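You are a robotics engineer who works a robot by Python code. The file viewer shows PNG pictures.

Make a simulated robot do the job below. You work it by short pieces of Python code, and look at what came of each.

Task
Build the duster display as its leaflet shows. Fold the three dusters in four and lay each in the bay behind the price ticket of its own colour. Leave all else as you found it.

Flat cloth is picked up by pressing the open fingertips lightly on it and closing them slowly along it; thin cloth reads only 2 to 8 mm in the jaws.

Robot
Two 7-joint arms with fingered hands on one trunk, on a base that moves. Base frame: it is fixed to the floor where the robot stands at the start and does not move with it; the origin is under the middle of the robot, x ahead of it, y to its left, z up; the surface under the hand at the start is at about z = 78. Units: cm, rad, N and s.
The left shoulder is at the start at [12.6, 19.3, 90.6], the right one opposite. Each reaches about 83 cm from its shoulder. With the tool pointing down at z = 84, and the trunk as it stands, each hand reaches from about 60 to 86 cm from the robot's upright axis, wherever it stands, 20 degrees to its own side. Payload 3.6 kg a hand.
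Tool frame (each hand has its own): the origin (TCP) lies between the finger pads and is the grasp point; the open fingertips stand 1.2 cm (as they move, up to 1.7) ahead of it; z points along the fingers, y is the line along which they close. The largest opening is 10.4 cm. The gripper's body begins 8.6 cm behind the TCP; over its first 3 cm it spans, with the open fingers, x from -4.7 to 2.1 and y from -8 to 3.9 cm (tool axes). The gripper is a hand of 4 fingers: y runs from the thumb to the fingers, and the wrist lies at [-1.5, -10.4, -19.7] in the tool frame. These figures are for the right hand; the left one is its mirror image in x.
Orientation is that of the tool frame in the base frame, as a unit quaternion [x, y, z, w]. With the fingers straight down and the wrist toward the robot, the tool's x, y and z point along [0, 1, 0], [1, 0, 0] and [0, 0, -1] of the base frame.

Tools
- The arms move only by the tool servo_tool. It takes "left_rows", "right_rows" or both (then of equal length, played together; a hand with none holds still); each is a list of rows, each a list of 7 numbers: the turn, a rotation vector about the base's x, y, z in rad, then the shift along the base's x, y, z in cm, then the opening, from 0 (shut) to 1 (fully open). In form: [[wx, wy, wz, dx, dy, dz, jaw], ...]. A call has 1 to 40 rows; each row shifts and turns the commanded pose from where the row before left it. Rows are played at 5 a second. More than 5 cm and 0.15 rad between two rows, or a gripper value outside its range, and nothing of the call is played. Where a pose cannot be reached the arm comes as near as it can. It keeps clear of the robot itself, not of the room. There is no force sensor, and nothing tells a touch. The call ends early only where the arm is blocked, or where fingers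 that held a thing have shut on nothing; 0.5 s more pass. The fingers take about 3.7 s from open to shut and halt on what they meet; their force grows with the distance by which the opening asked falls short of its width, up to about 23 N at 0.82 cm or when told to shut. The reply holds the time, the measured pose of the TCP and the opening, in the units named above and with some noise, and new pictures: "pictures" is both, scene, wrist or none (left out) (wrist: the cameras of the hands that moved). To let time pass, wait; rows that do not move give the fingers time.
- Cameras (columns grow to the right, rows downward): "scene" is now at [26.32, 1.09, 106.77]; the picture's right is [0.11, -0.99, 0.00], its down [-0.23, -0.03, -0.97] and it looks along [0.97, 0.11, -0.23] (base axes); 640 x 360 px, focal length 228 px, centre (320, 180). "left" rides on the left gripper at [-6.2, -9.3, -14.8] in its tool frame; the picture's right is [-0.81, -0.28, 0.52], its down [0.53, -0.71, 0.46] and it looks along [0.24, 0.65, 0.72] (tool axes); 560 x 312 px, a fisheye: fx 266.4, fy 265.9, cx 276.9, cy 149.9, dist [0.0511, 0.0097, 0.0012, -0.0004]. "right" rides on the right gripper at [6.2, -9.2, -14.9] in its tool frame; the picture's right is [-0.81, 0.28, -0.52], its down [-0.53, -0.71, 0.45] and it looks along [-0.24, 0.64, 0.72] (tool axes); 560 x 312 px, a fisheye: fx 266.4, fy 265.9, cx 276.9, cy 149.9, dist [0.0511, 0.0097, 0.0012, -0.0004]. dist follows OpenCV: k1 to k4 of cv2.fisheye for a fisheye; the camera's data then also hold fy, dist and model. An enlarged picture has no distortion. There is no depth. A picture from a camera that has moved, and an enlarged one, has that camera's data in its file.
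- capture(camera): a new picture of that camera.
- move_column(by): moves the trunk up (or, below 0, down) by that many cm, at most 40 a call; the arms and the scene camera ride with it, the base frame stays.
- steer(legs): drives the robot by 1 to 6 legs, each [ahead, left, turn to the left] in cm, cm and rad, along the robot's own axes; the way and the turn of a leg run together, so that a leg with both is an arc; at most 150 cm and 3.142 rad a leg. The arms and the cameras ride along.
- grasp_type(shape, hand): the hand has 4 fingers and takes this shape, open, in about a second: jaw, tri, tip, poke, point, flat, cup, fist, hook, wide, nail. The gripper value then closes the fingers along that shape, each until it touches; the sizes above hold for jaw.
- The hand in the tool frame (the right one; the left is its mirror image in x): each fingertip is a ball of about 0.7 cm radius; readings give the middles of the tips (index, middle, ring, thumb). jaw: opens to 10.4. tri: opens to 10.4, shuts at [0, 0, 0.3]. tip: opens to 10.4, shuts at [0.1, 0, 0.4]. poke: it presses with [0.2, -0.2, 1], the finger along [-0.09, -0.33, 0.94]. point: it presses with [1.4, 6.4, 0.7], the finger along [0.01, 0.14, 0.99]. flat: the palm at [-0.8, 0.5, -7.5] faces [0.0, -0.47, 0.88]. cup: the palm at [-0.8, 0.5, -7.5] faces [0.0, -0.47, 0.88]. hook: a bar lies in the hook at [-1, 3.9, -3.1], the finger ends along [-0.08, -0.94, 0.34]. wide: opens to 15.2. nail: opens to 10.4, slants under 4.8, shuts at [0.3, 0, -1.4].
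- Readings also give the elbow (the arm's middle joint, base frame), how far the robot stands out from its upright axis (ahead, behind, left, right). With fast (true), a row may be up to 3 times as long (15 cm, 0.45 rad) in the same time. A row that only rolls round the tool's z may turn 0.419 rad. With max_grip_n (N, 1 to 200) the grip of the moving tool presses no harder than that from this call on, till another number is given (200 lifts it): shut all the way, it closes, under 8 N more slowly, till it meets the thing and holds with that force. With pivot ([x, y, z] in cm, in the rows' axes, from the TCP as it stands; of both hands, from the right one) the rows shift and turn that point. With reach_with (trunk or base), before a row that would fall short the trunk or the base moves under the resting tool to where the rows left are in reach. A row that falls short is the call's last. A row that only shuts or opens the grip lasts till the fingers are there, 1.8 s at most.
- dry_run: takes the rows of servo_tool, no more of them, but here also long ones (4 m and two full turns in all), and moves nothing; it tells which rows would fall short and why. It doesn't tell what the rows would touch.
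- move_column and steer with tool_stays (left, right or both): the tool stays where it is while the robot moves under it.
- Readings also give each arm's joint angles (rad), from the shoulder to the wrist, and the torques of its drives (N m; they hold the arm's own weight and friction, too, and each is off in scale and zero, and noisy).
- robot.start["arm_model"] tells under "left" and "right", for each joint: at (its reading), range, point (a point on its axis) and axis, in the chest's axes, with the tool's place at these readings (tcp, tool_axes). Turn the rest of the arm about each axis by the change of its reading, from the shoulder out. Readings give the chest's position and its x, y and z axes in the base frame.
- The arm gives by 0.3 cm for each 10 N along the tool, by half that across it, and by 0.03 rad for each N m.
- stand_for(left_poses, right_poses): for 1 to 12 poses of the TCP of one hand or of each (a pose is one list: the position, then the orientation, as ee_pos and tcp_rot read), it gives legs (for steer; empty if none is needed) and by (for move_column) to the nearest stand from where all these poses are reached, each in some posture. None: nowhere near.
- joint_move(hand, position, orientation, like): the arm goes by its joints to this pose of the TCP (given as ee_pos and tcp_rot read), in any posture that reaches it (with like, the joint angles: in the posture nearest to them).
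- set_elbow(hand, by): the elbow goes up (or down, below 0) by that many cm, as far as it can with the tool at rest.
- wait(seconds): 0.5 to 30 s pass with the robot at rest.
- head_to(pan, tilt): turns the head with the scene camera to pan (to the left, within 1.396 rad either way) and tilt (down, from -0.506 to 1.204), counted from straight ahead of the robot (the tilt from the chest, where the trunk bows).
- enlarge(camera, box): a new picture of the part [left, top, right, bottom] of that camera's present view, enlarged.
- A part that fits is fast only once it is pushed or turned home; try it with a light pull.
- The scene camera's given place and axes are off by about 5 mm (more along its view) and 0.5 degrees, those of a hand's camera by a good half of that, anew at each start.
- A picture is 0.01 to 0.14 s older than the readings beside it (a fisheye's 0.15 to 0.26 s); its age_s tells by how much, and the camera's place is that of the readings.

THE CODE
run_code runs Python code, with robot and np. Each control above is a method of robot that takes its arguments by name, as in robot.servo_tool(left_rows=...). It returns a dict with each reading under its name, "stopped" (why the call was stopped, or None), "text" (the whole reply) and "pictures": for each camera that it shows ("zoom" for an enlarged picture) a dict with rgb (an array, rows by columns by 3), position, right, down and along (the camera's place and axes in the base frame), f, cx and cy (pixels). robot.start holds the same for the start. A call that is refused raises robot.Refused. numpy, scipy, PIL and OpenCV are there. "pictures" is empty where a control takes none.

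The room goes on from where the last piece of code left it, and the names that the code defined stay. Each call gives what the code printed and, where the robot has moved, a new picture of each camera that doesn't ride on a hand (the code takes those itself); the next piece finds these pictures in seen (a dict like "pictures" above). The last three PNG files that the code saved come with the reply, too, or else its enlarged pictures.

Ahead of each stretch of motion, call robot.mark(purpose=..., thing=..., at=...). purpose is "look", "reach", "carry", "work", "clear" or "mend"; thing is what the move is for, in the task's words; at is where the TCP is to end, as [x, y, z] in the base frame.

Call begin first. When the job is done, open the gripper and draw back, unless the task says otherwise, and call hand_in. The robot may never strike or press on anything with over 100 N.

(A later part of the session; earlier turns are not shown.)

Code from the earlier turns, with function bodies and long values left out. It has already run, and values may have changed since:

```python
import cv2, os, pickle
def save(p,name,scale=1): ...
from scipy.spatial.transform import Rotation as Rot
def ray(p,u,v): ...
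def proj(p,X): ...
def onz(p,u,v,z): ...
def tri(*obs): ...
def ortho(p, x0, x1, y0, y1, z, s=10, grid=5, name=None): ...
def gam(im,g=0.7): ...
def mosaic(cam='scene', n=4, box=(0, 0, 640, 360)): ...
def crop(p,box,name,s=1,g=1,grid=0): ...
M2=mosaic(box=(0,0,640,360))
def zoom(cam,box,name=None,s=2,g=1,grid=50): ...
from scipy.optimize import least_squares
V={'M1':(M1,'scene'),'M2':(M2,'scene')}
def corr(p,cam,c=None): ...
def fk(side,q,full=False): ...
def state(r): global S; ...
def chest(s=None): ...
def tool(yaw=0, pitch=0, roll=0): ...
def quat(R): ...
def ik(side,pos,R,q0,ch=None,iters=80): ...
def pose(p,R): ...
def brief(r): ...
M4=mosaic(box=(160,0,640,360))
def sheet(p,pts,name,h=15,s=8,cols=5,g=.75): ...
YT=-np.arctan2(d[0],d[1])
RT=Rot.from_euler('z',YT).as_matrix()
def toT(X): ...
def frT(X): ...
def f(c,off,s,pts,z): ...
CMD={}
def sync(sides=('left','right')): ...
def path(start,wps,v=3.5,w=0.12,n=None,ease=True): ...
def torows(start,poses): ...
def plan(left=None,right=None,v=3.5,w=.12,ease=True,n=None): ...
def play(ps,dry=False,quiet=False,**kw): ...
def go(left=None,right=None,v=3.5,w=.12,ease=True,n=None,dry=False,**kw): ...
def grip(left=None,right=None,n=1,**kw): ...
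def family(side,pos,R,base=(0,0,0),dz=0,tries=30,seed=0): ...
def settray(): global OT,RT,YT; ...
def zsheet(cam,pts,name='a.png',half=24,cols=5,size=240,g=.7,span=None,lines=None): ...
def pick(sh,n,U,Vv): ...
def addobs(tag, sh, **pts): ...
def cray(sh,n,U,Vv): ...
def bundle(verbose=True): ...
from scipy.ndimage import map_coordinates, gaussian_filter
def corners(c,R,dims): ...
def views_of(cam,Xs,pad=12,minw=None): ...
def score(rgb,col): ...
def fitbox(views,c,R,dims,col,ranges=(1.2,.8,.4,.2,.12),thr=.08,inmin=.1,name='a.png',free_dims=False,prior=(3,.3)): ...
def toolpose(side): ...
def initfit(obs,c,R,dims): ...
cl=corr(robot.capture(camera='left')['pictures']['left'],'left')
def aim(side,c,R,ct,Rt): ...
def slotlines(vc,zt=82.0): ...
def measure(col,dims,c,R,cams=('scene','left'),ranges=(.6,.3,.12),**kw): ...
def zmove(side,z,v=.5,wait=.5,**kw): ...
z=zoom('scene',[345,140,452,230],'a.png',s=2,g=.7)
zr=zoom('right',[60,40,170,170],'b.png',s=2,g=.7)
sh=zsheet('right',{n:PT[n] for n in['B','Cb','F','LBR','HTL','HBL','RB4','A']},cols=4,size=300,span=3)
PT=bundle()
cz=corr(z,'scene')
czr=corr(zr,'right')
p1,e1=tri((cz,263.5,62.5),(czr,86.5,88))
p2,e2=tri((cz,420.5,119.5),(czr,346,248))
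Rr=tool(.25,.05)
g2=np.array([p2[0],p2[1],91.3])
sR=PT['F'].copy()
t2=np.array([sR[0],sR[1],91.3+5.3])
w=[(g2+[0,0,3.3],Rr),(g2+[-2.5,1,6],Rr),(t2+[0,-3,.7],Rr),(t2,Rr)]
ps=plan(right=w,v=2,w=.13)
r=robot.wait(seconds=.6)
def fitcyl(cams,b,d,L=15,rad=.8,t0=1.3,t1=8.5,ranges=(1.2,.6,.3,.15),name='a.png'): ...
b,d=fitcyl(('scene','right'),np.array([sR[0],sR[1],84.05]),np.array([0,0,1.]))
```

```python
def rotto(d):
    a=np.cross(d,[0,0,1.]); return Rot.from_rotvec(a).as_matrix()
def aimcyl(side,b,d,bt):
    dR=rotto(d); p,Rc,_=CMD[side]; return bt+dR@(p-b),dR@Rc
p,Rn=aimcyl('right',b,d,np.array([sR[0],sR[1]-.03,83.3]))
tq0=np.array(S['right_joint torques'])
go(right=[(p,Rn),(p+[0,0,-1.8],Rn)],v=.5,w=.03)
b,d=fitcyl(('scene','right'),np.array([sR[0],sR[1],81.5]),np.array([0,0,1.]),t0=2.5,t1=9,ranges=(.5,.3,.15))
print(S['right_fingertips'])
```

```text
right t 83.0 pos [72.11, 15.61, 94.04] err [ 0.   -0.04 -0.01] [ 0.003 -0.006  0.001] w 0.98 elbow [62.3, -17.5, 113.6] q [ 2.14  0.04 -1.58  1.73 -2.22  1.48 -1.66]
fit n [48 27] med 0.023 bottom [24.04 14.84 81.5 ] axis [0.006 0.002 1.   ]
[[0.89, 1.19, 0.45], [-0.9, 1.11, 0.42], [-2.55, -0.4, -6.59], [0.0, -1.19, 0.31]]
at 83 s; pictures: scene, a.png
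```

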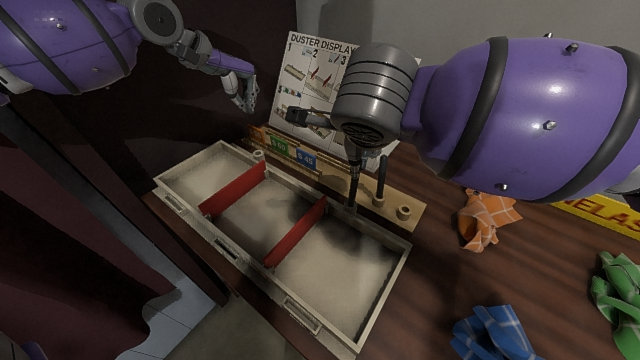

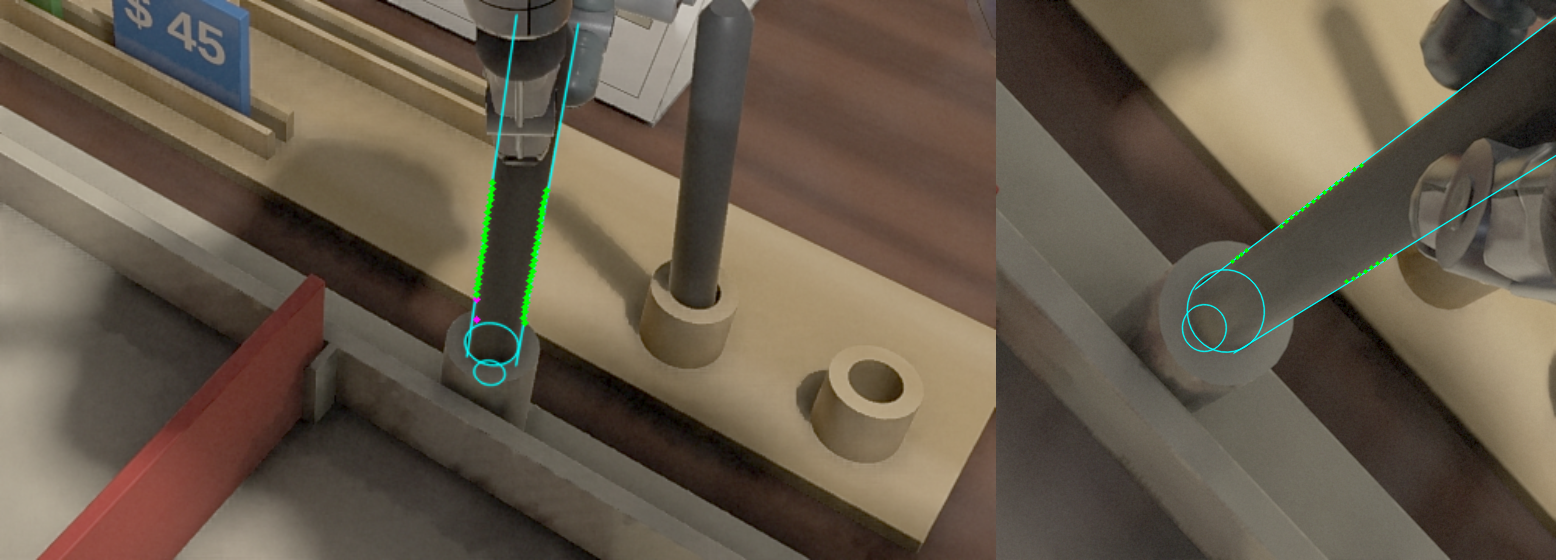

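```python
robot.mark(purpose='work',thing='post',at=(CMD['right'][0]+[0,0,-2.6]).tolist())
def toppos(side,cams=('scene',)):
    pass
zmove('right',91.55,v=.6,wait=0)
zmove('right',91.0,v=.3,wait=.5); print(S['right_fingertips'])
zsheet('right',{'top':sR*[1,1,0]+[0,0,93.9]},'a.png',size=600,span=5,g=.55)
zsheet('scene',{'top':sR*[1,1,0]+[0,0,93.9],'sock':sR},'b.png',size=600,span=6,g=.55);
```

```text
cmd z 91.55  meas 91.55  err [-0.03  0.02  0.  ] tq [-0.4 -1.  -0.3  0.6 -0.1  0.  -0. ] w 0.98
cmd z 91.00  meas 91.22  err [-0.02  0.03  0.22] tq [-1.9 -1.2 -1.4  0.2  0.5  0.  -0. ] w 0.98
[[0.92, 1.11, 0.32], [-0.9, 1.04, 0.29], [-2.55, -0.4, -6.59], [-0.11, -1.29, 0.32]]
at 86 s; pictures: scene, a.png, b.png
```

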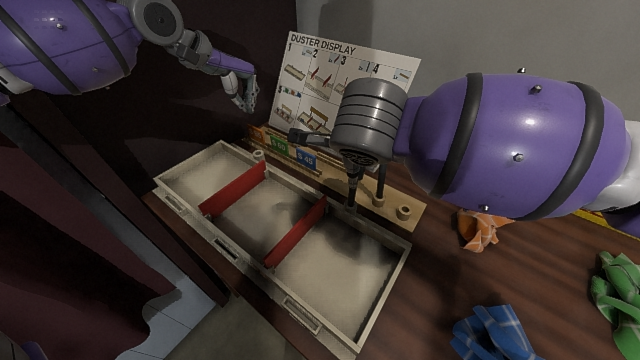

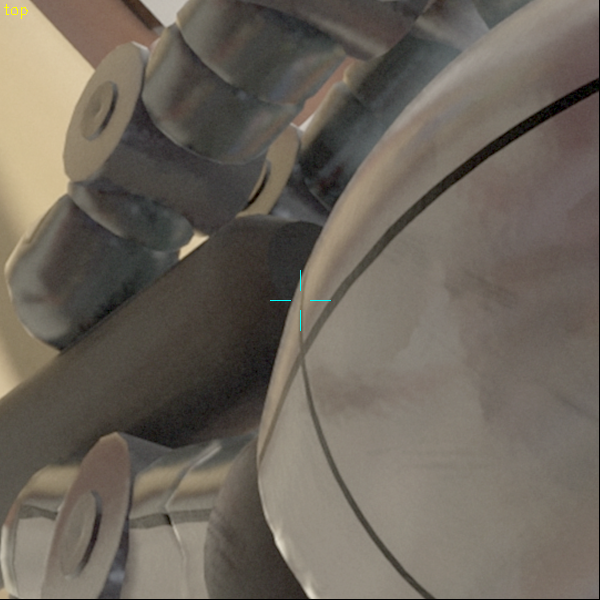

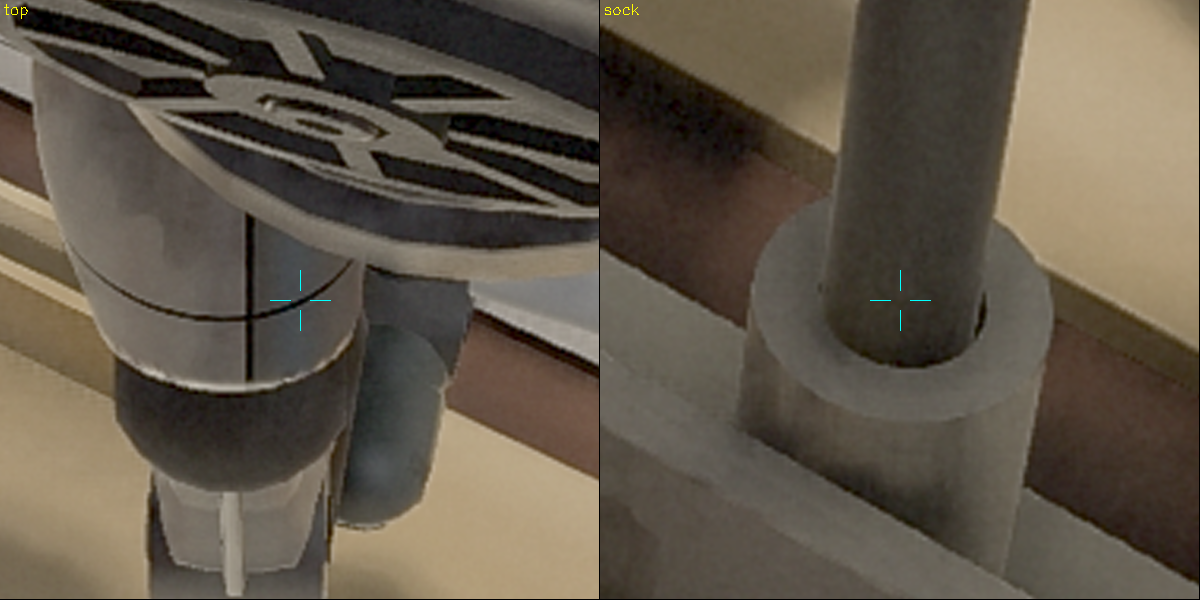

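```python
r=grip(right=0,max_grip_n=12,quiet=True); print(S['right_gripper_width'],S['right_fingertips'])
zmove('right',90.55,v=.3,wait=.5); print(S['right_fingertips'])
zc=S['right_ee_pos'][2]
zsheet('right',{'top':sR*[1,1,0]+[0,0,93.9]},'a.png',size=500,span=5,g=.55)
zmove('right',zc+.3,v=.4,wait=.5); print(S['right_fingertips'])
zsheet('right',{'top':sR*[1,1,0]+[0,0,93.9]},'b.png',size=500,span=5,g=.55);
```

```text
0.98 [[0.81, 1.09, 0.44], [-0.9, 1.04, 0.29], [-2.56, -0.37, -6.54], [-0.01, -1.2, 0.26]]
cmd z 90.55  meas 90.89  err [-0.01  0.03  0.34] tq [-2.9 -1.3 -2.5  0.4  0.7  0.  -0. ] w 0.95
[[0.81, 1.09, 0.44], [-0.9, 1.04, 0.29], [-2.48, -0.39, -6.64], [-0.01, -1.2, 0.26]]
cmd z 91.19  meas 91.26  err [-0.03  0.    0.07] tq [ 0.  -1.  -0.1  0.6  0.   0.   0.1] w 0.95
[[0.93, 1.05, 0.41], [-0.94, 0.89, 0.28], [-2.48, -0.39, -6.64], [-0.01, -1.2, 0.26]]
at 89 s; pictures: scene, a.png, b.png
```

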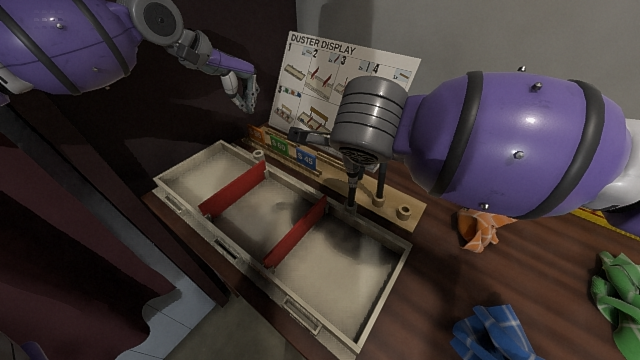

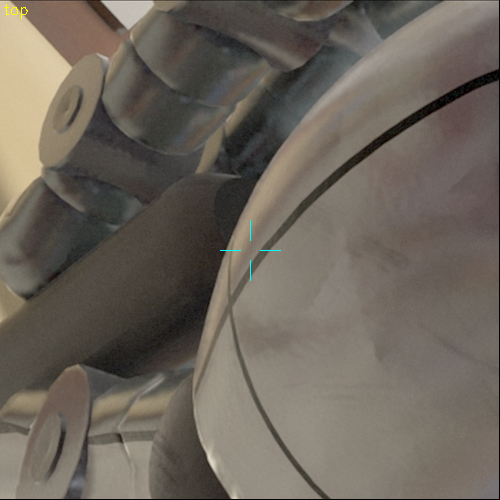

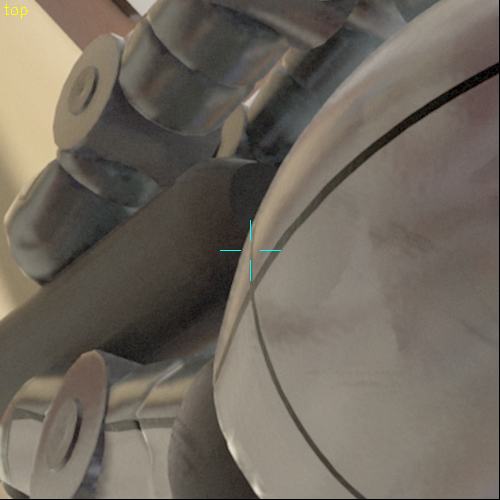

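```python
zmove('right',92.2,v=.6,wait=0)
r=grip(right=0,max_grip_n=20,quiet=True); print(S['right_gripper_width'],S['right_fingertips'])
zmove('right',90.0,v=.6,wait=.5); print(S['right_fingertips'])
zc=S['right_ee_pos'][2]
zsheet('right',{'top':sR*[1,1,0]+[0,0,93.9]},'a.png',size=500,span=5,g=.55)
zmove('right',zc+.4,v=.5,wait=.5); print(S['right_fingertips'])
zsheet('right',{'top':sR*[1,1,0]+[0,0,93.9]},'b.png',size=500,span=5,g=.55);
```

```text
cmd z 92.20  meas 92.26  err [-0.02  0.02  0.06] tq [ 0.4 -1.2  0.   0.1  0.   0.1 -0. ] w 0.95
0.78 [[0.93, 1.05, 0.41], [-1.05, 0.73, 0.17], [-2.48, -0.39, -6.64], [0.15, -1.08, 0.22]]
cmd z 90.00  meas 90.78  err [-0.08 -0.11  0.78] tq [-5.7 -1.9 -4.3 -0.2  1.1 -0.6 -0.1] w 0.62
[[1.05, 1.18, 0.38], [-0.87, 0.38, -0.06], [-2.48, -0.39, -6.64], [0.12, -0.89, 0.17]]
cmd z 91.18  meas 91.11  err [ 0.05 -0.15 -0.07] tq [ 1.2 -2.5  1.4  0.9 -0.3 -1.   0.1] w 0.31
[[1.01, 1.38, 0.53], [-0.84, 0.26, 0.27], [-2.48, -0.39, -6.64], [0.12, -0.89, 0.17]]
at 95 s; pictures: scene, a.png, b.png
```

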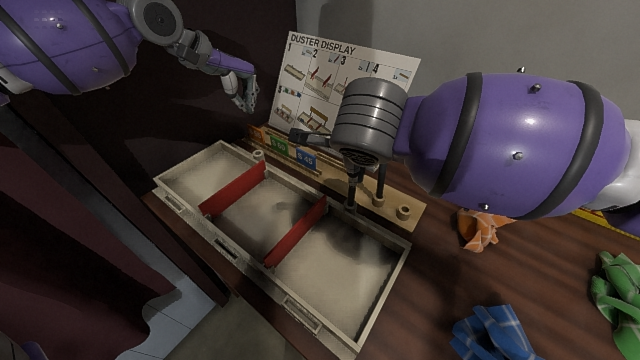

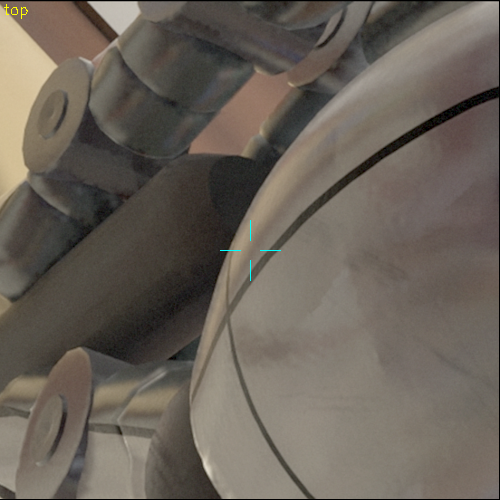

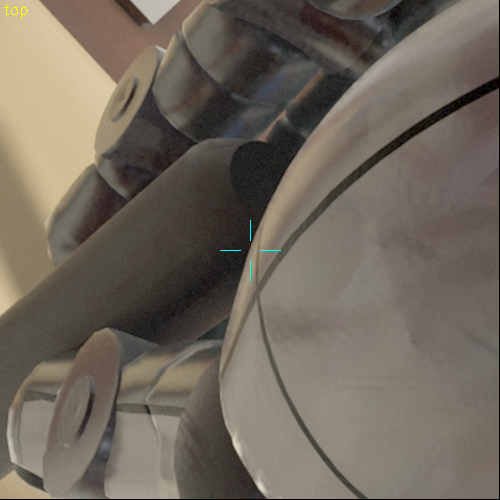

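```python
p=CMD['right'][0].copy(); p[2]=90.75; Rn=CMD['right'][1]
go(right=[(p,Rn,0)],n=1,quiet=True)
robot.mark(purpose='clear',thing='post',at=(p+[0,-12,9]).tolist())
grip(right=.33,quiet=True)
r=robot.grasp_type(shape='tri',hand='left'); state(r); CMD['left']=(CMD['left'][0],CMD['left'][1],1.0)
z=zoom('scene',[345,140,452,230],None); cz=corr(z,'scene')
print('cup',toT(onz(cz,244,227,81.3)))
d1=p1-frT([31.4,11.0,80.3]); d1/=np.linalg.norm(d1); print(d1)
g1=p1-d1*2.4; Rq=rotto(d1).T@tool(.05,.05)
go(right=[(p+[0,0,5.5],Rn,.35),(p+[0,-8,9],Rn,.4),(np.array([74,-16,101]),tool(0),.45)],v=3.5)
robot.mark(purpose='reach',thing='second post',at=g1.tolist())
w=[(np.array([77,28,99.5]),tool(-.05,.05),.6),(g1+d1*7+[0,1.5,0],Rq,.42),(g1+d1*4,Rq,.38),(g1,Rq,.3)]
ps=plan(left=w,v=3,w=.13); play(ps,dry=True); play(ps)
r=robot.wait(seconds=.5); state(r); print(S['left_fingertips'])
zsheet('left',{'g':g1},'a.png',size=600,span=7)
zsheet('scene',{'g':g1,'R':sR*[1,1,0]+[0,0,94]},'b.png',size=600,span=10);
```

```text
cup [31.33 11.08 81.3 ]
[-0.02833293  0.10586698  0.99397657]
right t 101.4 pos [73.95, -15.96, 100.96] err [-0.05  0.04 -0.04] [ 0.004 -0.001 -0.003] w 4.54 elbow [51.2, -43.1, 115.2] q [ 2.21  0.96 -1.4   2.16 -1.99  1.5  -1.94]
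17 rows: every row is in reach
left fingertips at the last pose, as now bent (base frame): [[84.8, 11.7, 91.6], [84.7, 13.5, 91.3], [77.6, 15.3, 96.6], [73.0, 11.9, 90.7]]
left t 105.2 pos [78.89, 12.27, 91.32] err [ 0.1  0.  -0. ] [-0.001  0.    -0.003] w 3.28 elbow [53.4, 40.7, 107.7] q [ 1.88  0.85 -1.37  2.05  0.79 -1.34  1.32]
[[-0.8, 2.25, 0.31], [0.93, 2.22, 0.37], [2.54, -0.61, -5.49], [0.02, -2.4, 0.31]]
at 106 s; pictures: scene, a.png, b.png
```

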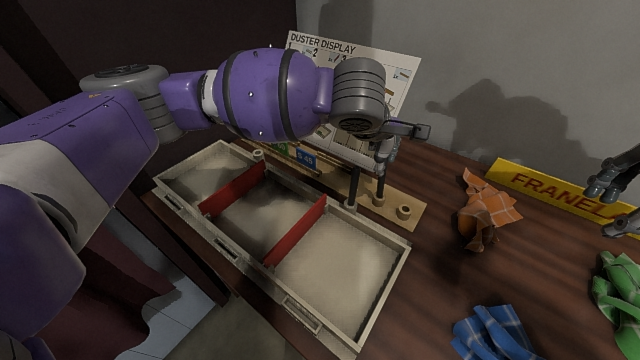

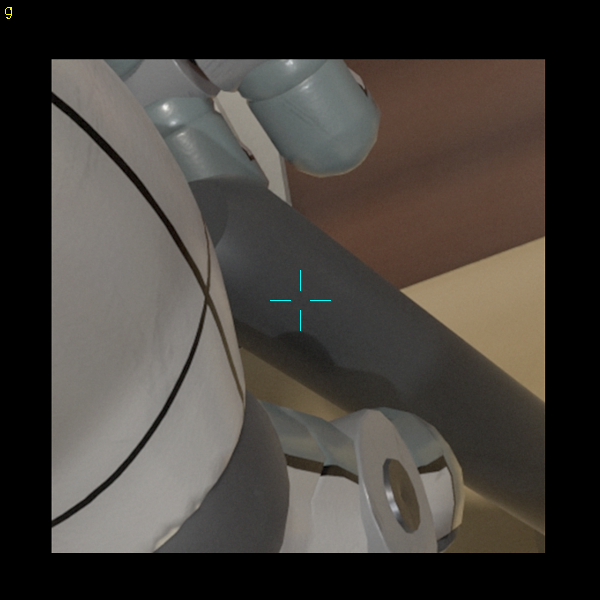

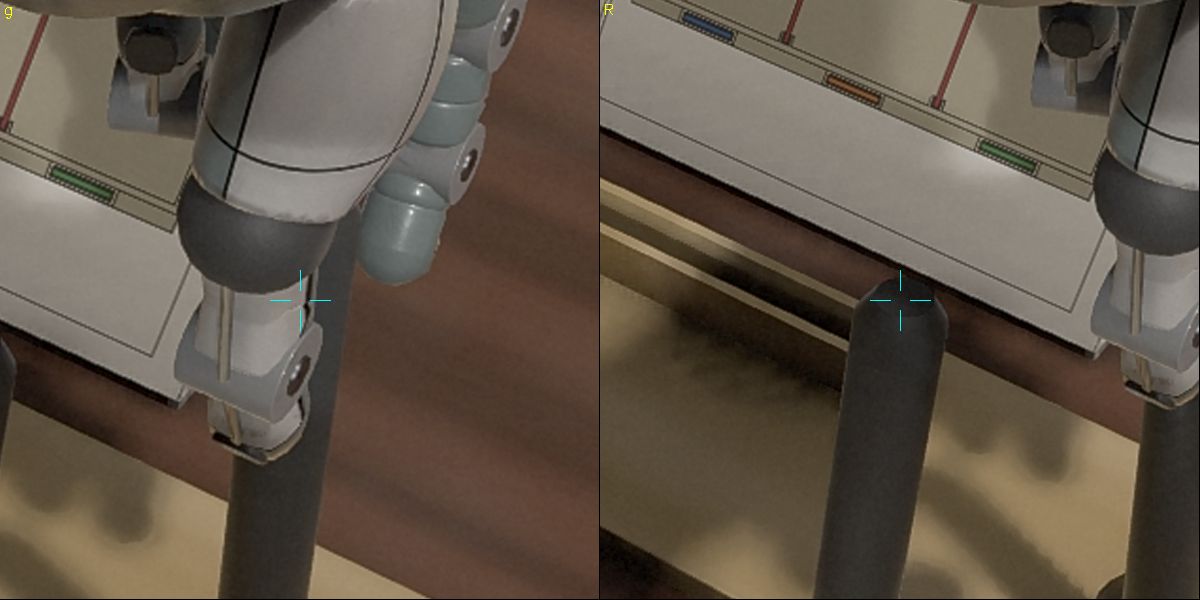

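```python
r=grip(left=0,max_grip_n=6); print(S['left_fingertips'])
if S['left_gripper_width']>.8:
    sL=PT['FL'].copy(); t1=np.array([sL[0],sL[1],91.3+5.3]); Ru=tool(.05,.05)
    robot.mark(purpose='carry',thing='second post',at=(t1+[0,0,-5.2]).tolist())
    w=[(g1+d1*3.3,Rq),(g1+[-.3,2.5,7.3],Ru),(frT([27,26,99.2]),Ru),(t1+[0,-4,2],Ru),(t1,Ru)]
    ps=plan(left=w,v=2.6,w=.1); play(ps)
    r=robot.wait(seconds=.6); state(r); print(S['left_gripper_width'],S['left_fingertips'])
    b,d=fitcyl(('scene','left'),np.array([sL[0],sL[1],84.05]),np.array([0,0,1.]))
sh=zsheet('scene',{n:PT[n] for n in['A','B','Cb','CL','T3FR','T3FL','T2FR','T1FR','T1FL','FL']},'b.png',span=3)
```

```text
left t 107.6 pos [78.89, 12.28, 91.34] err [0.1  0.01 0.02] [ 0.001  0.002 -0.003] w 0.87 elbow [53.4, 40.7, 107.8] q [ 1.88  0.85 -1.37  2.05  0.79 -1.34  1.32]
[[-0.87, 0.93, 0.44], [0.93, 0.79, 0.42], [2.53, -0.76, -5.88], [-0.08, -1.45, 0.35]]
left t 111.7 pos [74.67, 45.46, 96.59] err [ 0.07 -0.02 -0.01] [ 0.     0.003 -0.003] w 0.76 elbow [34.7, 50.4, 112.8] q [ 1.88  1.55 -1.24  1.78  1.37 -1.01  0.34]
0.76 [[-0.87, 0.93, 0.44], [0.89, 0.67, 0.45], [2.52, -0.45, -6.46], [0.02, -1.56, 0.29]]
fit n [25 30] med 0.013 bottom [23.78 44.94 84.05] axis [ 0.007 -0.022  1.   ]
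at 112 s; pictures: scene, a.png, b.png
```

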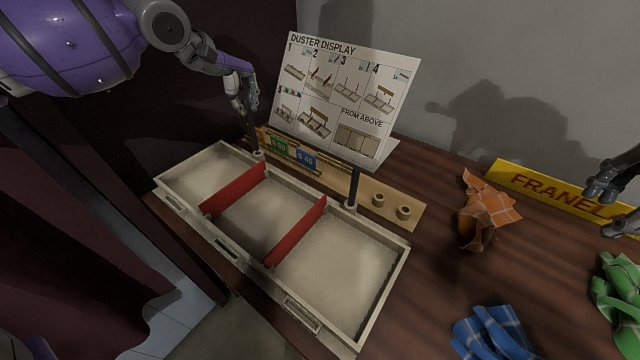

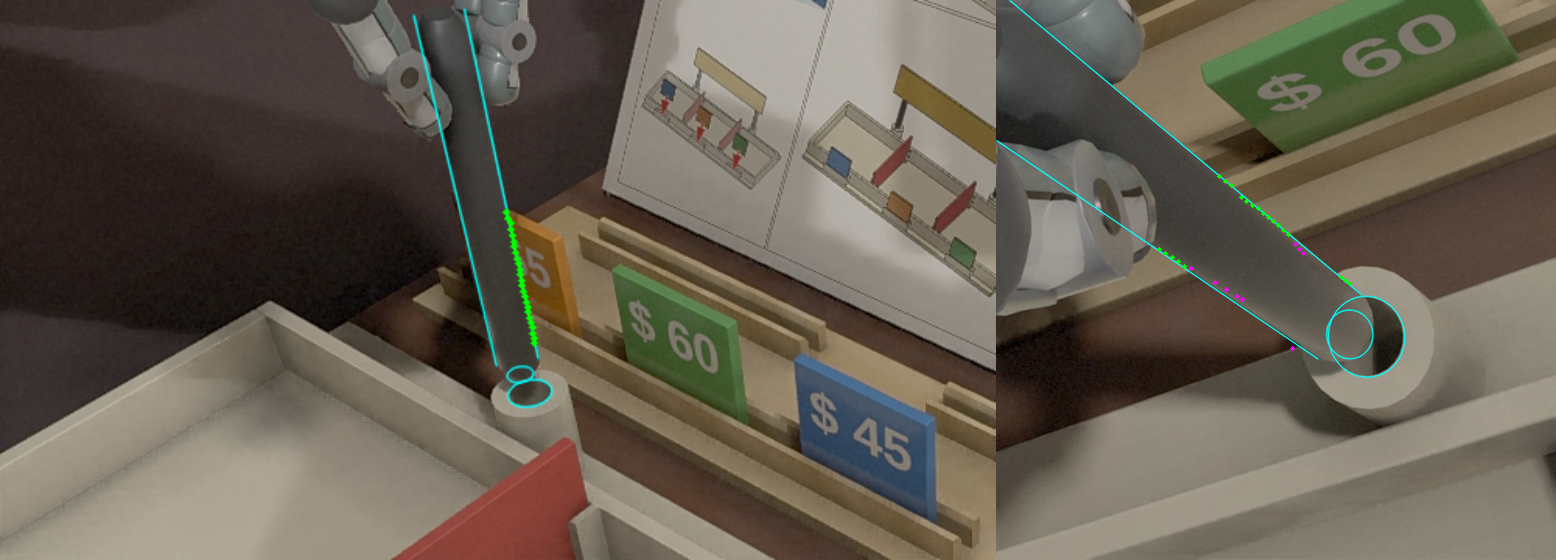

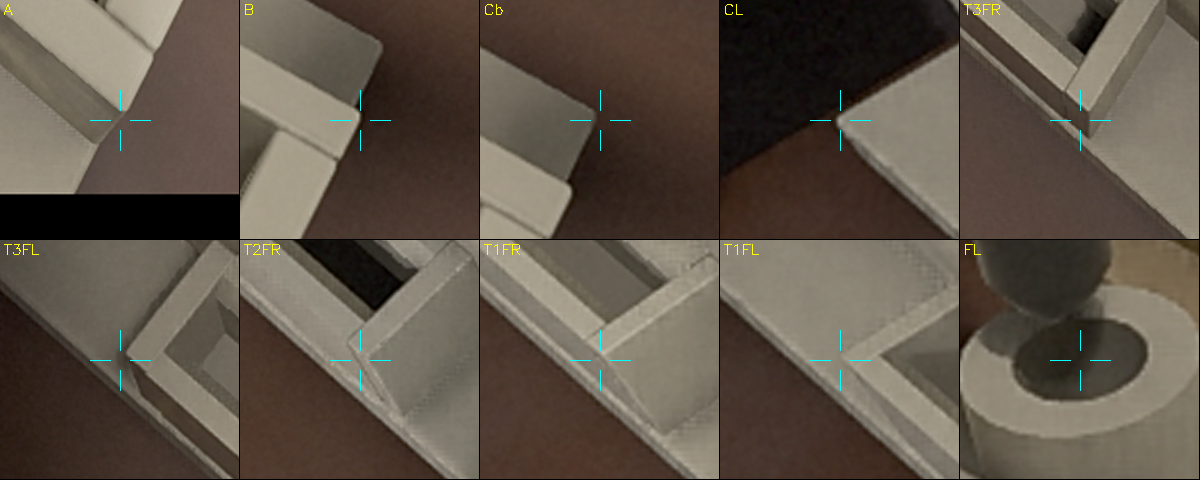

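```python
p,Rn=aimcyl('left',b,d,np.array([sL[0],sL[1],83.3]))
tq0=np.array(S['left_joint torques'])
robot.mark(purpose='work',thing='second post',at=(p+[0,0,-4.4]).tolist())
go(left=[(p,Rn),(p+[0,0,-1.6],Rn)],v=.5,w=.03)
if abs(S['left_ee_pos'][2]-CMD['left'][0][2])<.12:
    zmove('left',p[2]-4.3-.5,v=.7,wait=.5)
print(S['left_fingertips'])
zsheet('left',{'top':sL*[1,1,0]+[0,0,93.9],'s':sL},'a.png',size=500,span=5,g=.55)
zsheet('scene',{'top':sL*[1,1,0]+[0,0,94],'sock':sL},'b.png',size=500,span=6,g=.55);
```

```text
left t 113.9 pos [74.8, 45.7, 94.22] err [ 0.09  0.01 -0.03] [ 0.005 -0.005 -0.001] w 0.76 elbow [34.4, 50.4, 112.6] q [ 1.83  1.56 -1.27  1.78  1.37 -0.91  0.34]
cmd z 91.05  meas 91.29  err [ 0.15 -0.01  0.24] tq [-2.7  0.5 -1.9  0.2  0.1 -0.5 -0. ] w 0.87
[[-0.72, 0.86, 0.32], [0.8, 0.73, 0.32], [2.52, -0.45, -6.46], [0.04, -1.59, 0.23]]
at 116 s; pictures: scene, a.png, b.png
```

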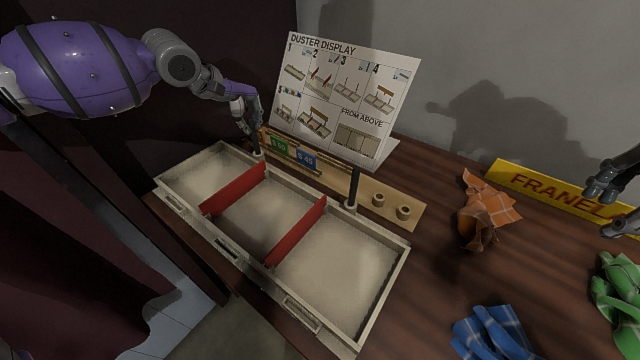

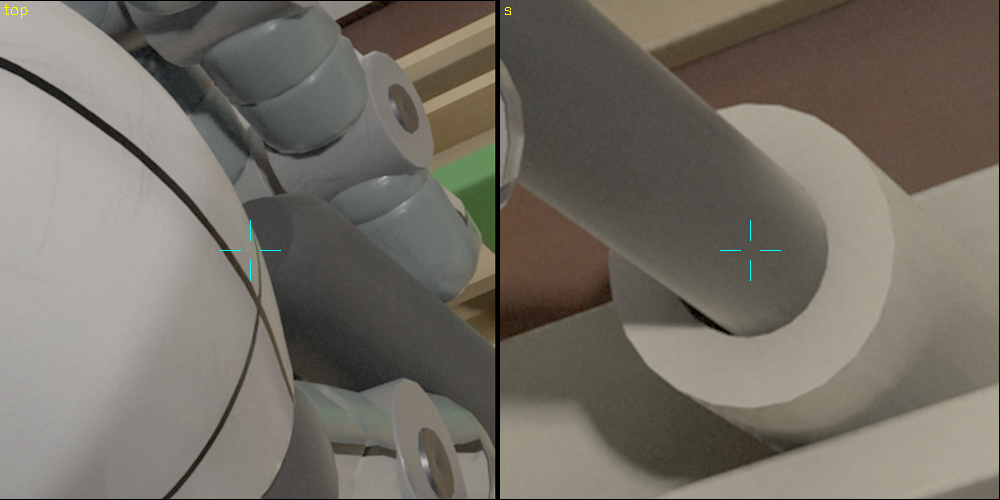

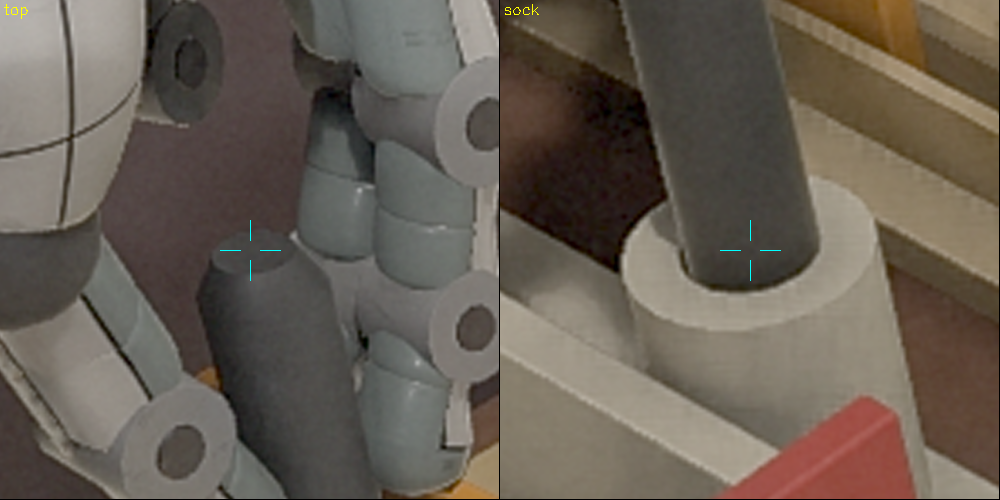

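```python
p=CMD['left'][0].copy(); Rn=CMD['left'][1]
robot.mark(purpose='clear',thing='second post',at=[64,38,100])
go(left=[(p+[0,0,.25],Rn,0)],n=1,quiet=True)
grip(left=.33,quiet=True)
go(left=[(p+[0,0,5.5],Rn,.36),(np.array([62,38,101]),tool(YT),.4)],v=3)
c2=corr(M2,'scene'); c4=corr(M4,'scene')
HTR=onz(c2,1398.5,397.5,PT['HTL'][2]); print('HTL',toT(PT['HTL']),'HBL',toT(PT['HBL']),'HTR',toT(HTR),np.linalg.norm(HTR-PT['HTL']),toT(onz(c2,1394,474,78.0)))
print('table back edge',toT(onz(c2,925,493.5,78)),toT(onz(c2,975,489.5,78)),toT(onz(c4,1450,560,78)),toT(onz(c4,1600,582,78)))
# rectify the leaflet's plan view
z=zoom('scene',[315,100,400,165],None); cz=corr(z,'scene')
o=PT['LBR']; e1=PT['LTL']-PT['LTR']; e1/=np.linalg.norm(e1); e2=PT['LTR']-o; e2-=e1*(e2@e1); e2/=np.linalg.norm(e2)
A,B=np.meshgrid(np.arange(18,0,-1/70),np.arange(13,2,-1/70))
uv=(proj(cz,o+A[...,None]*e1+B[...,None]*e2)-.5).astype(np.float32)
crop({'rgb':cv2.remap(z['rgb'],uv[...,0],uv[...,1],cv2.INTER_CUBIC)},(0,0,1260,770),'a.png',g=.7,grid=100)
zoom('right',[200,40,330,170],'b.png',s=1.5,g=.6);
```

```text
left t 120.3 pos [62.04, 38.04, 100.95] err [ 0.04  0.04 -0.05] [-0.    -0.003 -0.001] w 3.98 elbow [25.2, 50.0, 114.2] q [ 2.04  1.85 -1.21  2.27  1.54 -1.17  0.39]
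HTL [58.08 -8.5  84.99] HBL [58.25 -8.52 77.97] HTR [ 56.96 -44.28  84.99] 35.80023102333597 [ 57.31 -44.53  78.  ]
table back edge [64.   -2.85 78.  ] [63.9  -7.05 78.  ] [63.97 14.86 78.  ] [65.2  -1.01 78.  ]
at 120 s; pictures: scene, a.png, b.png
```

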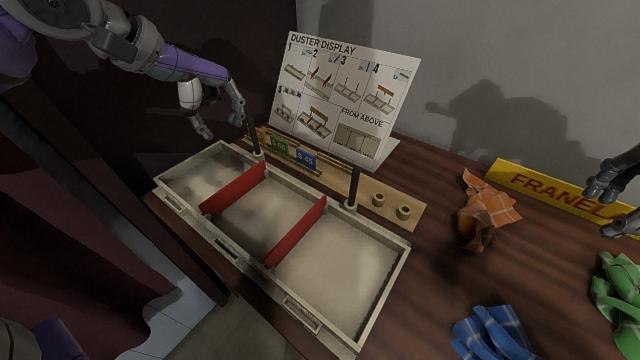

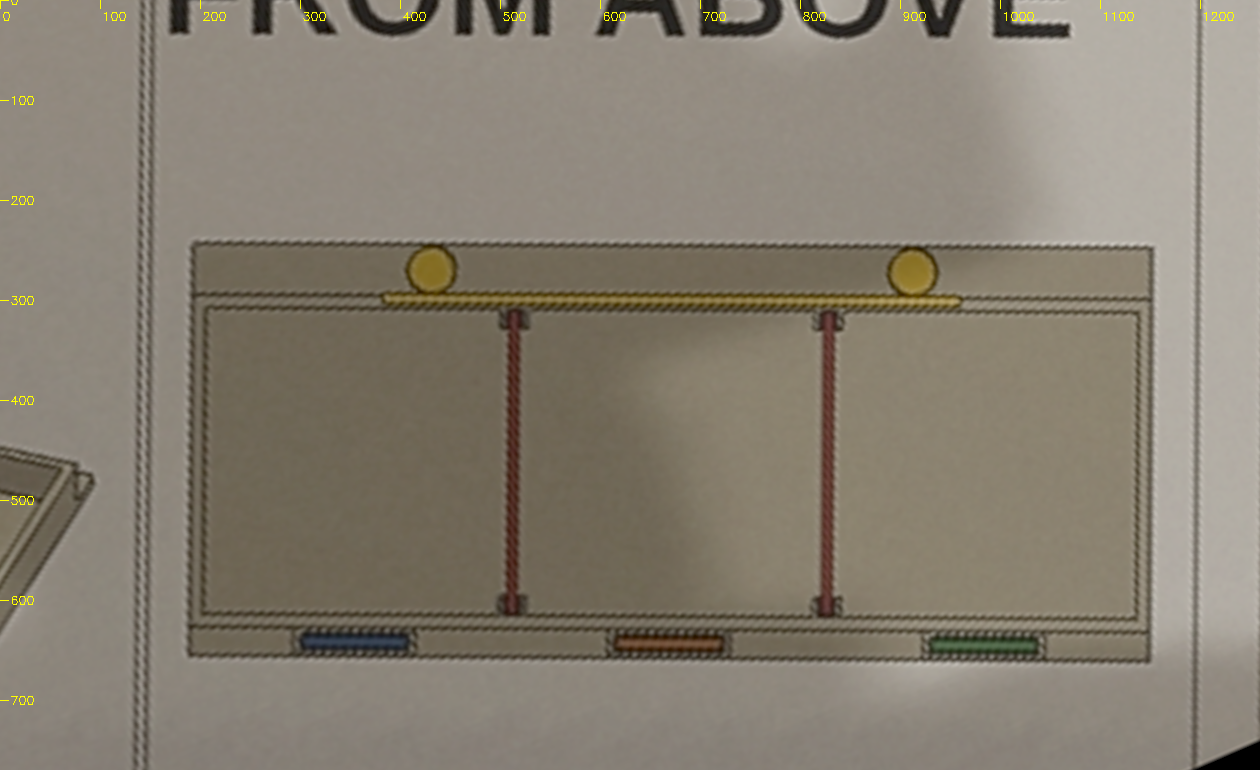

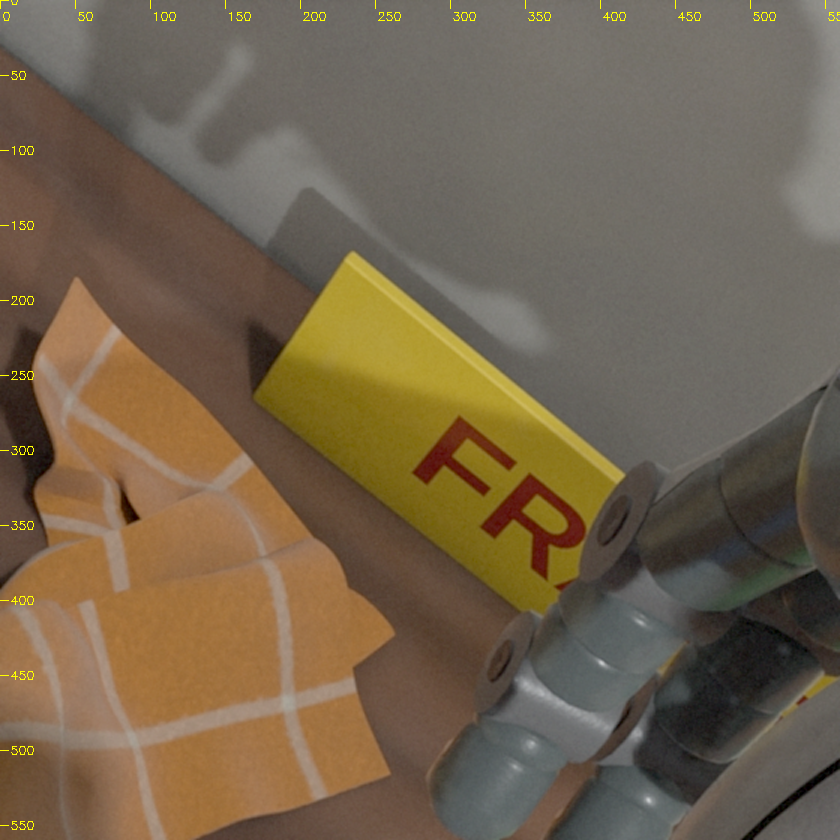

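```python
for uv in[(985,355),(950,290),(905,255),(868,222),(835,185)]: print('foot',onz(cl,uv[0]/2,uv[1]/2,2).round(1))
print(cl['position'])
for nm,uv in[('brown leg top',(1750,1010)),('brown leg top2',(1910,960)),('table corner',(2035,885)),('white corner',(2062,878))]: print(nm,onz(c2,*uv,78 if 'corner' in nm else 73).round(1))
gH=frT([58.2,-26.5,83.3]); pH=frT([22.17,29.9,97]); print(gH,pH)
print(robot.stand_for(right_poses=[pose(gH,tool(YT,.1)),pose(pH,tool(YT,.1))])['text'])
print(robot.stand_for(left_poses=[pose(gH,tool(YT,.1))])['text'])
print(robot.stand_for(right_poses=[pose(gH,tool(YT,.1))])['text'])
for base in[(5,0,0),(4,0,.15)]:
  for nm,p_ in[('pick',gH),('put',pH)]:
    o=family('right',p_,tool(YT,.1),base=base); print(base,nm,len(o))
    for a in o[::max(1,len(o)//3)]: print('   ',a)
for base in[(4,-12,-.45),(3,-8,-.6)]:
    o=family('left',gH,tool(YT,.1),base=base); print(base,len(o))
    for a in o[::max(1,len(o)//3)]: print('   ',a)
```

```text
foot [15.3 12.4  2. ]
foot [11.  -1.6  2. ]
foot [ 12.1 -13.5   2. ]
foot [ 12.1 -24.9   2. ]
foot [ 10.4 -37.8   2. ]
[ 55.54803193  31.39058916 102.42348899]
brown leg top [ 42.6 -32.   73. ]
brown leg top2 [ 41.9 -40.7  73. ]
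table corner [ 40.2 -43.1  78. ]
white corner [ 40.1 -44.6  78. ]
[102.5933785  -28.56501581  83.3       ] [71.52421313 30.71253359 97.        ]
legs: [[15.0, 7.5, 0.0], [0.0, 0.0, 0.262]]
by: 0.0
legs: [[15.0, -7.5, 0.0], [0.0, 0.0, -0.524]]
by: 0.0
legs: [[15.0, 0.0, 0.0]]
by: 0.0
(5, 0, 0) pick 30
    ([62.0, -29.0, 98.0], 0.03, [1.49, 0.37, -0.37, 0.95, -2.73, 1.07, -2.97])
    ([62.0, -35.0, 105.0], 0.43, [1.81, 0.62, -1.34, 0.95, -2.18, 0.81, -2.58])
    ([63.0, -35.0, 109.0], 0.55, [2.01, 0.62, -1.78, 0.95, -1.95, 0.65, -2.45])
(5, 0, 0) put 0
(4, 0, 0.15) pick 30
    ([62.0, -30.0, 96.0], 0.03, [1.36, 0.53, -0.22, 1.07, -2.72, 1.12, -2.97])
    ([62.0, -36.0, 106.0], 0.49, [1.77, 0.86, -1.32, 1.07, -2.17, 0.8, -2.52])
    ([63.0, -36.0, 110.0], 0.63, [2.05, 0.85, -1.86, 1.07, -1.96, 0.63, -2.37])
(4, 0, 0.15) put 0
(4, -12, -0.45) 29
    ([71.0, -5.0, 101.0], 0.68, [1.66, 0.28, -0.92, 0.92, 0.34, -1.17, 0.91])
    ([72.0, -4.0, 103.0], 0.72, [1.74, 0.32, -1.14, 0.92, 0.49, -1.14, 1.01])
    ([73.0, -3.0, 107.0], 0.76, [1.91, 0.36, -1.55, 0.92, 0.76, -1.03, 1.17])
    ([73.0, -5.0, 112.0], 0.47, [2.13, 0.31, -2.09, 0.92, 1.12, -0.84, 1.34])
(3, -8, -0.6) 30
    ([72.0, -4.0, 101.0], 0.8, [1.66, 0.4, -0.93, 0.91, 0.37, -1.18, 0.97])
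    ([73.0, -3.0, 103.0], 0.83, [1.73, 0.43, -1.11, 0.91, 0.49, -1.15, 1.05])
    ([74.0, -3.0, 109.0], 0.79, [2.01, 0.47, -1.77, 0.91, 0.91, -0.97, 1.28])
at 120 s; pictures: scene
```

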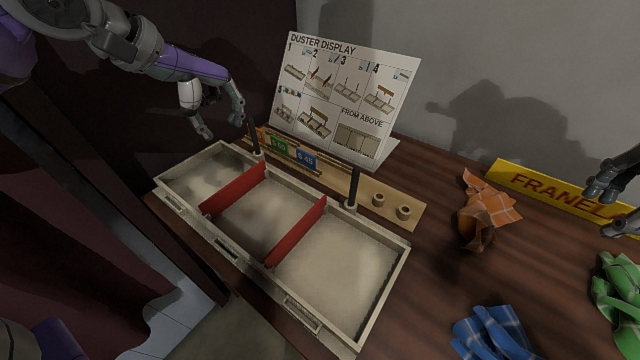

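```python
def steer_to(x,y,h,**kw):
    b=S['robot x, y, heading']; th=h-b[2]
    d=Rot.from_euler('z',-b[2]).as_matrix()[:2,:2]@np.array([x-b[0],y-b[1]])
    if abs(th)>1e-3:
        A=np.array([[np.sin(th),-(1-np.cos(th))],[1-np.cos(th),np.sin(th)]])/th; d=np.linalg.solve(A,d)
    r=robot.steer(legs=[[float(d[0]),float(d[1]),float(th)]],**kw); state(r); sync()
    print('stopped',r['stopped'],'t',S['t'],'base',S['robot x, y, heading'],'L',S['left_ee_pos'],S['left_gripper_width'],'R',S['right_ee_pos'],S['right_gripper_width'])
    return r
robot.mark(purpose='reach',thing='header',at=gH.tolist())
r=steer_to(29.5,-9,-.5)
r=robot.head_to(pan=0.15,tilt=0.62); state(r)
```

```text
stopped None t 122.4 base [29.2, -8.89, -0.498] L [81.55, 5.77, 100.93] 3.98 R [66.06, -47.32, 100.98] 4.56
at 124 s; pictures: scene
```

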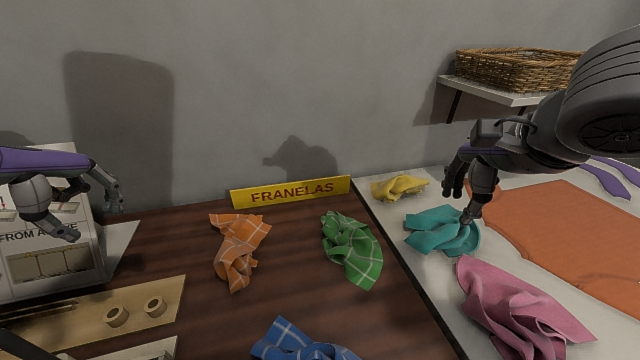

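```python
M6=mosaic(box=(160,90,480,360)); V['M6']=(M6,'scene')
HD=np.array([36,.6,7.0]); RH=RT@Rot.from_euler('z',np.pi/2-.02).as_matrix(); cH=frT([58.1,-26.5,81.5])
C=corners(cH,RH,HD); vs=views_of('scene',C[:4],pad=30)+views_of('scene',C[4:],pad=30)+views_of('scene',C)+views_of('left',C)
cH,RH,dm=fitbox(vs,cH,RH,HD,'yellow',ranges=(1,.5,.25,.15),inmin=.15,free_dims=True,name='a.png')
print(toT(cH),Rot.from_matrix(RT.T@RH).as_euler('xyz').round(3))
```

```text
fit: n [157 144 258 219] median err 0.01 dims [36.2   0.45  7.05]
[ 57.97 -26.53  81.35] [ 0.016 -0.01   1.553]
at 124 s; pictures: none, as the robot has not moved
```

```python
gH=np.array([cH[0]-.1,cH[1],83.3]); Rh=tool(YT-.018,.08)
w=[(gH+[-5,5,11],tool(YT-.15,.08),.32),(gH+[0,0,4.2],Rh,.26)]
ps=plan(left=w,v=3.5,w=.12); play(ps,dry=True); play(ps)
r=robot.wait(seconds=.5); state(r)
C=corners(cH,RH,HD); vs=views_of('scene',C)+views_of('left',C[:4])+views_of('left',C[4:])
cH,RH,dm=fitbox(vs,cH,RH,HD,'yellow',ranges=(.6,.25,.15),inmin=.15,free_dims=True,name='a.png')
print(toT(cH),Rot.from_matrix(RT.T@RH).as_euler('xyz').round(3))
save(robot.capture(camera='left')['pictures']['left'],'b.png',2)
zoom('scene',[230,120,370,220],'c.png',s=2);
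```

```text
16 rows: every row is in reach
left fingertips at the last pose, as now bent (base frame): [[105.0, -29.7, 87.3], [105.1, -27.9, 87.3], [101.4, -25.9, 92.9], [99.5, -28.2, 87.0]]
left t 127.3 pos [102.31, -28.58, 87.46] err [ 0.04 -0.01 -0.04] [ 0.    -0.001 -0.005] w 2.69 elbow [75.7, -0.9, 106.9] q [ 1.89  0.42 -1.37  1.07  0.69 -1.22  1.14]
fit: n [253  37  48] median err 0.01 dims [36.02  0.51  7.06]
[ 57.76 -26.42  81.51] [0.001 0.001 1.54 ]
at 128 s; pictures: scene, b.png, c.png
```

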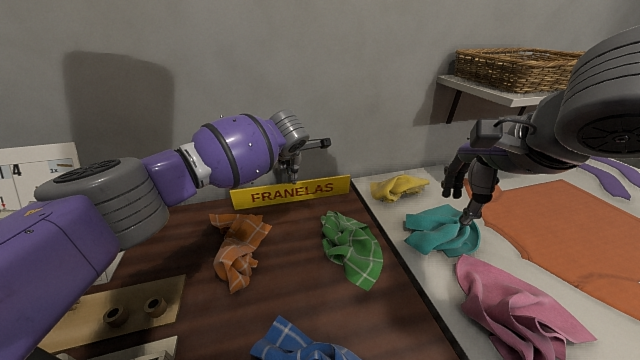

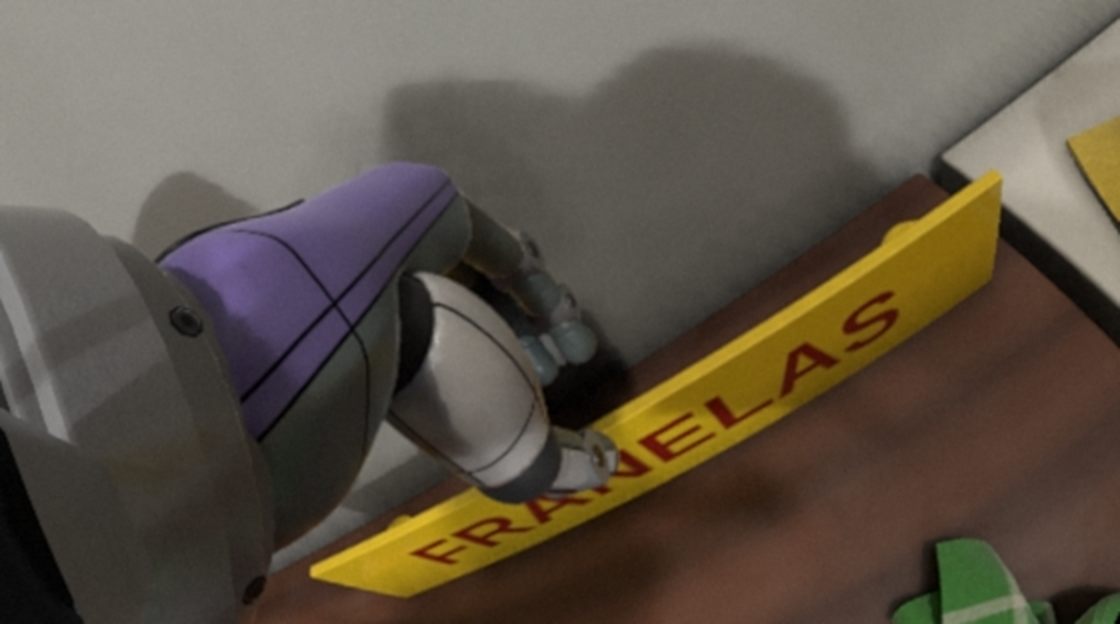

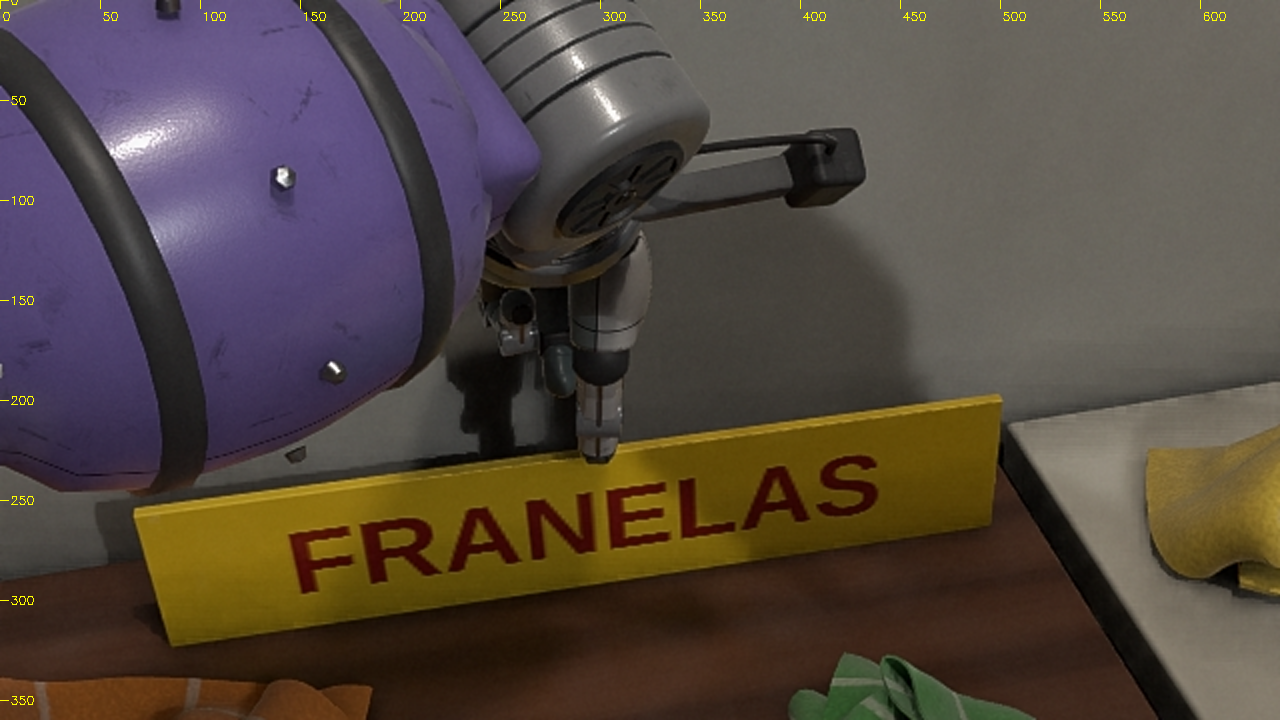

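```python
HD=np.array([36,.5,7.03])
Rh=tool(YT-.031,.08); gH=cH+RT@[.2,0,0]; gH[2]=83.2
go(left=[(gH,Rh,.22)],v=1.8,quiet=True)
r=grip(left=0,max_grip_n=14); print(S['left_fingertips'])
robot.mark(purpose='carry',thing='header',at=pH.tolist())
go(left=[(gH+[-.8,0,3],Rh)],v=1.2)
r=robot.wait(seconds=.6); state(r); print(S['left_fingertips'])
def hmeasure(c,R,cams=('scene','left'),ranges=(1.5,.8,.4,.2,.12)):
    C=corners(c,R,HD); vs=[]
    for cam in cams: vs+=(views_of(cam,C) if cam=='scene' else views_of(cam,C[:4],pad=22)+views_of(cam,C[4:],pad=22))
    c,R,dm=fitbox(vs,c,R,HD,'yellow',ranges=ranges,inmin=.15,name='a.png')
    print(' centre',toT(c),'rot',Rot.from_matrix(RT.T@R@Rot.from_euler('z',-np.pi/2).as_matrix()).as_rotvec().round(3)); return c,R
c,R=hmeasure(cH+[-.8,0,3],RH)
```

```text
left t 130.1 pos [102.34, -28.46, 83.17] err [-0.03  0.   -0.03] [ 0.    -0.001 -0.002] w 0.06 elbow [75.3, -1.2, 105.1] q [ 1.84  0.4  -1.4   1.02  0.66 -1.13  1.17]
[[-0.9, 0.68, 0.4], [0.87, 0.81, 0.45], [2.46, -0.69, -5.76], [0.0, -0.92, 0.2]]
left t 131.4 pos [101.6, -28.46, 86.16] err [ 0.03  0.   -0.04] [ 0.    -0.001 -0.002] w 0.03 elbow [75.7, -0.4, 106.2] q [ 1.87  0.44 -1.38  1.11  0.68 -1.21  1.17]
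[[-0.9, 0.68, 0.4], [0.94, 0.66, 0.43], [2.53, -0.35, -6.61], [0.0, -0.92, 0.2]]
fit: n [207  43  33] median err 0.011 dims [36.    0.5   7.03]
 centre [ 57.08 -26.47  84.52] rot [-0.001  0.008 -0.043]
at 132 s; pictures: scene
```

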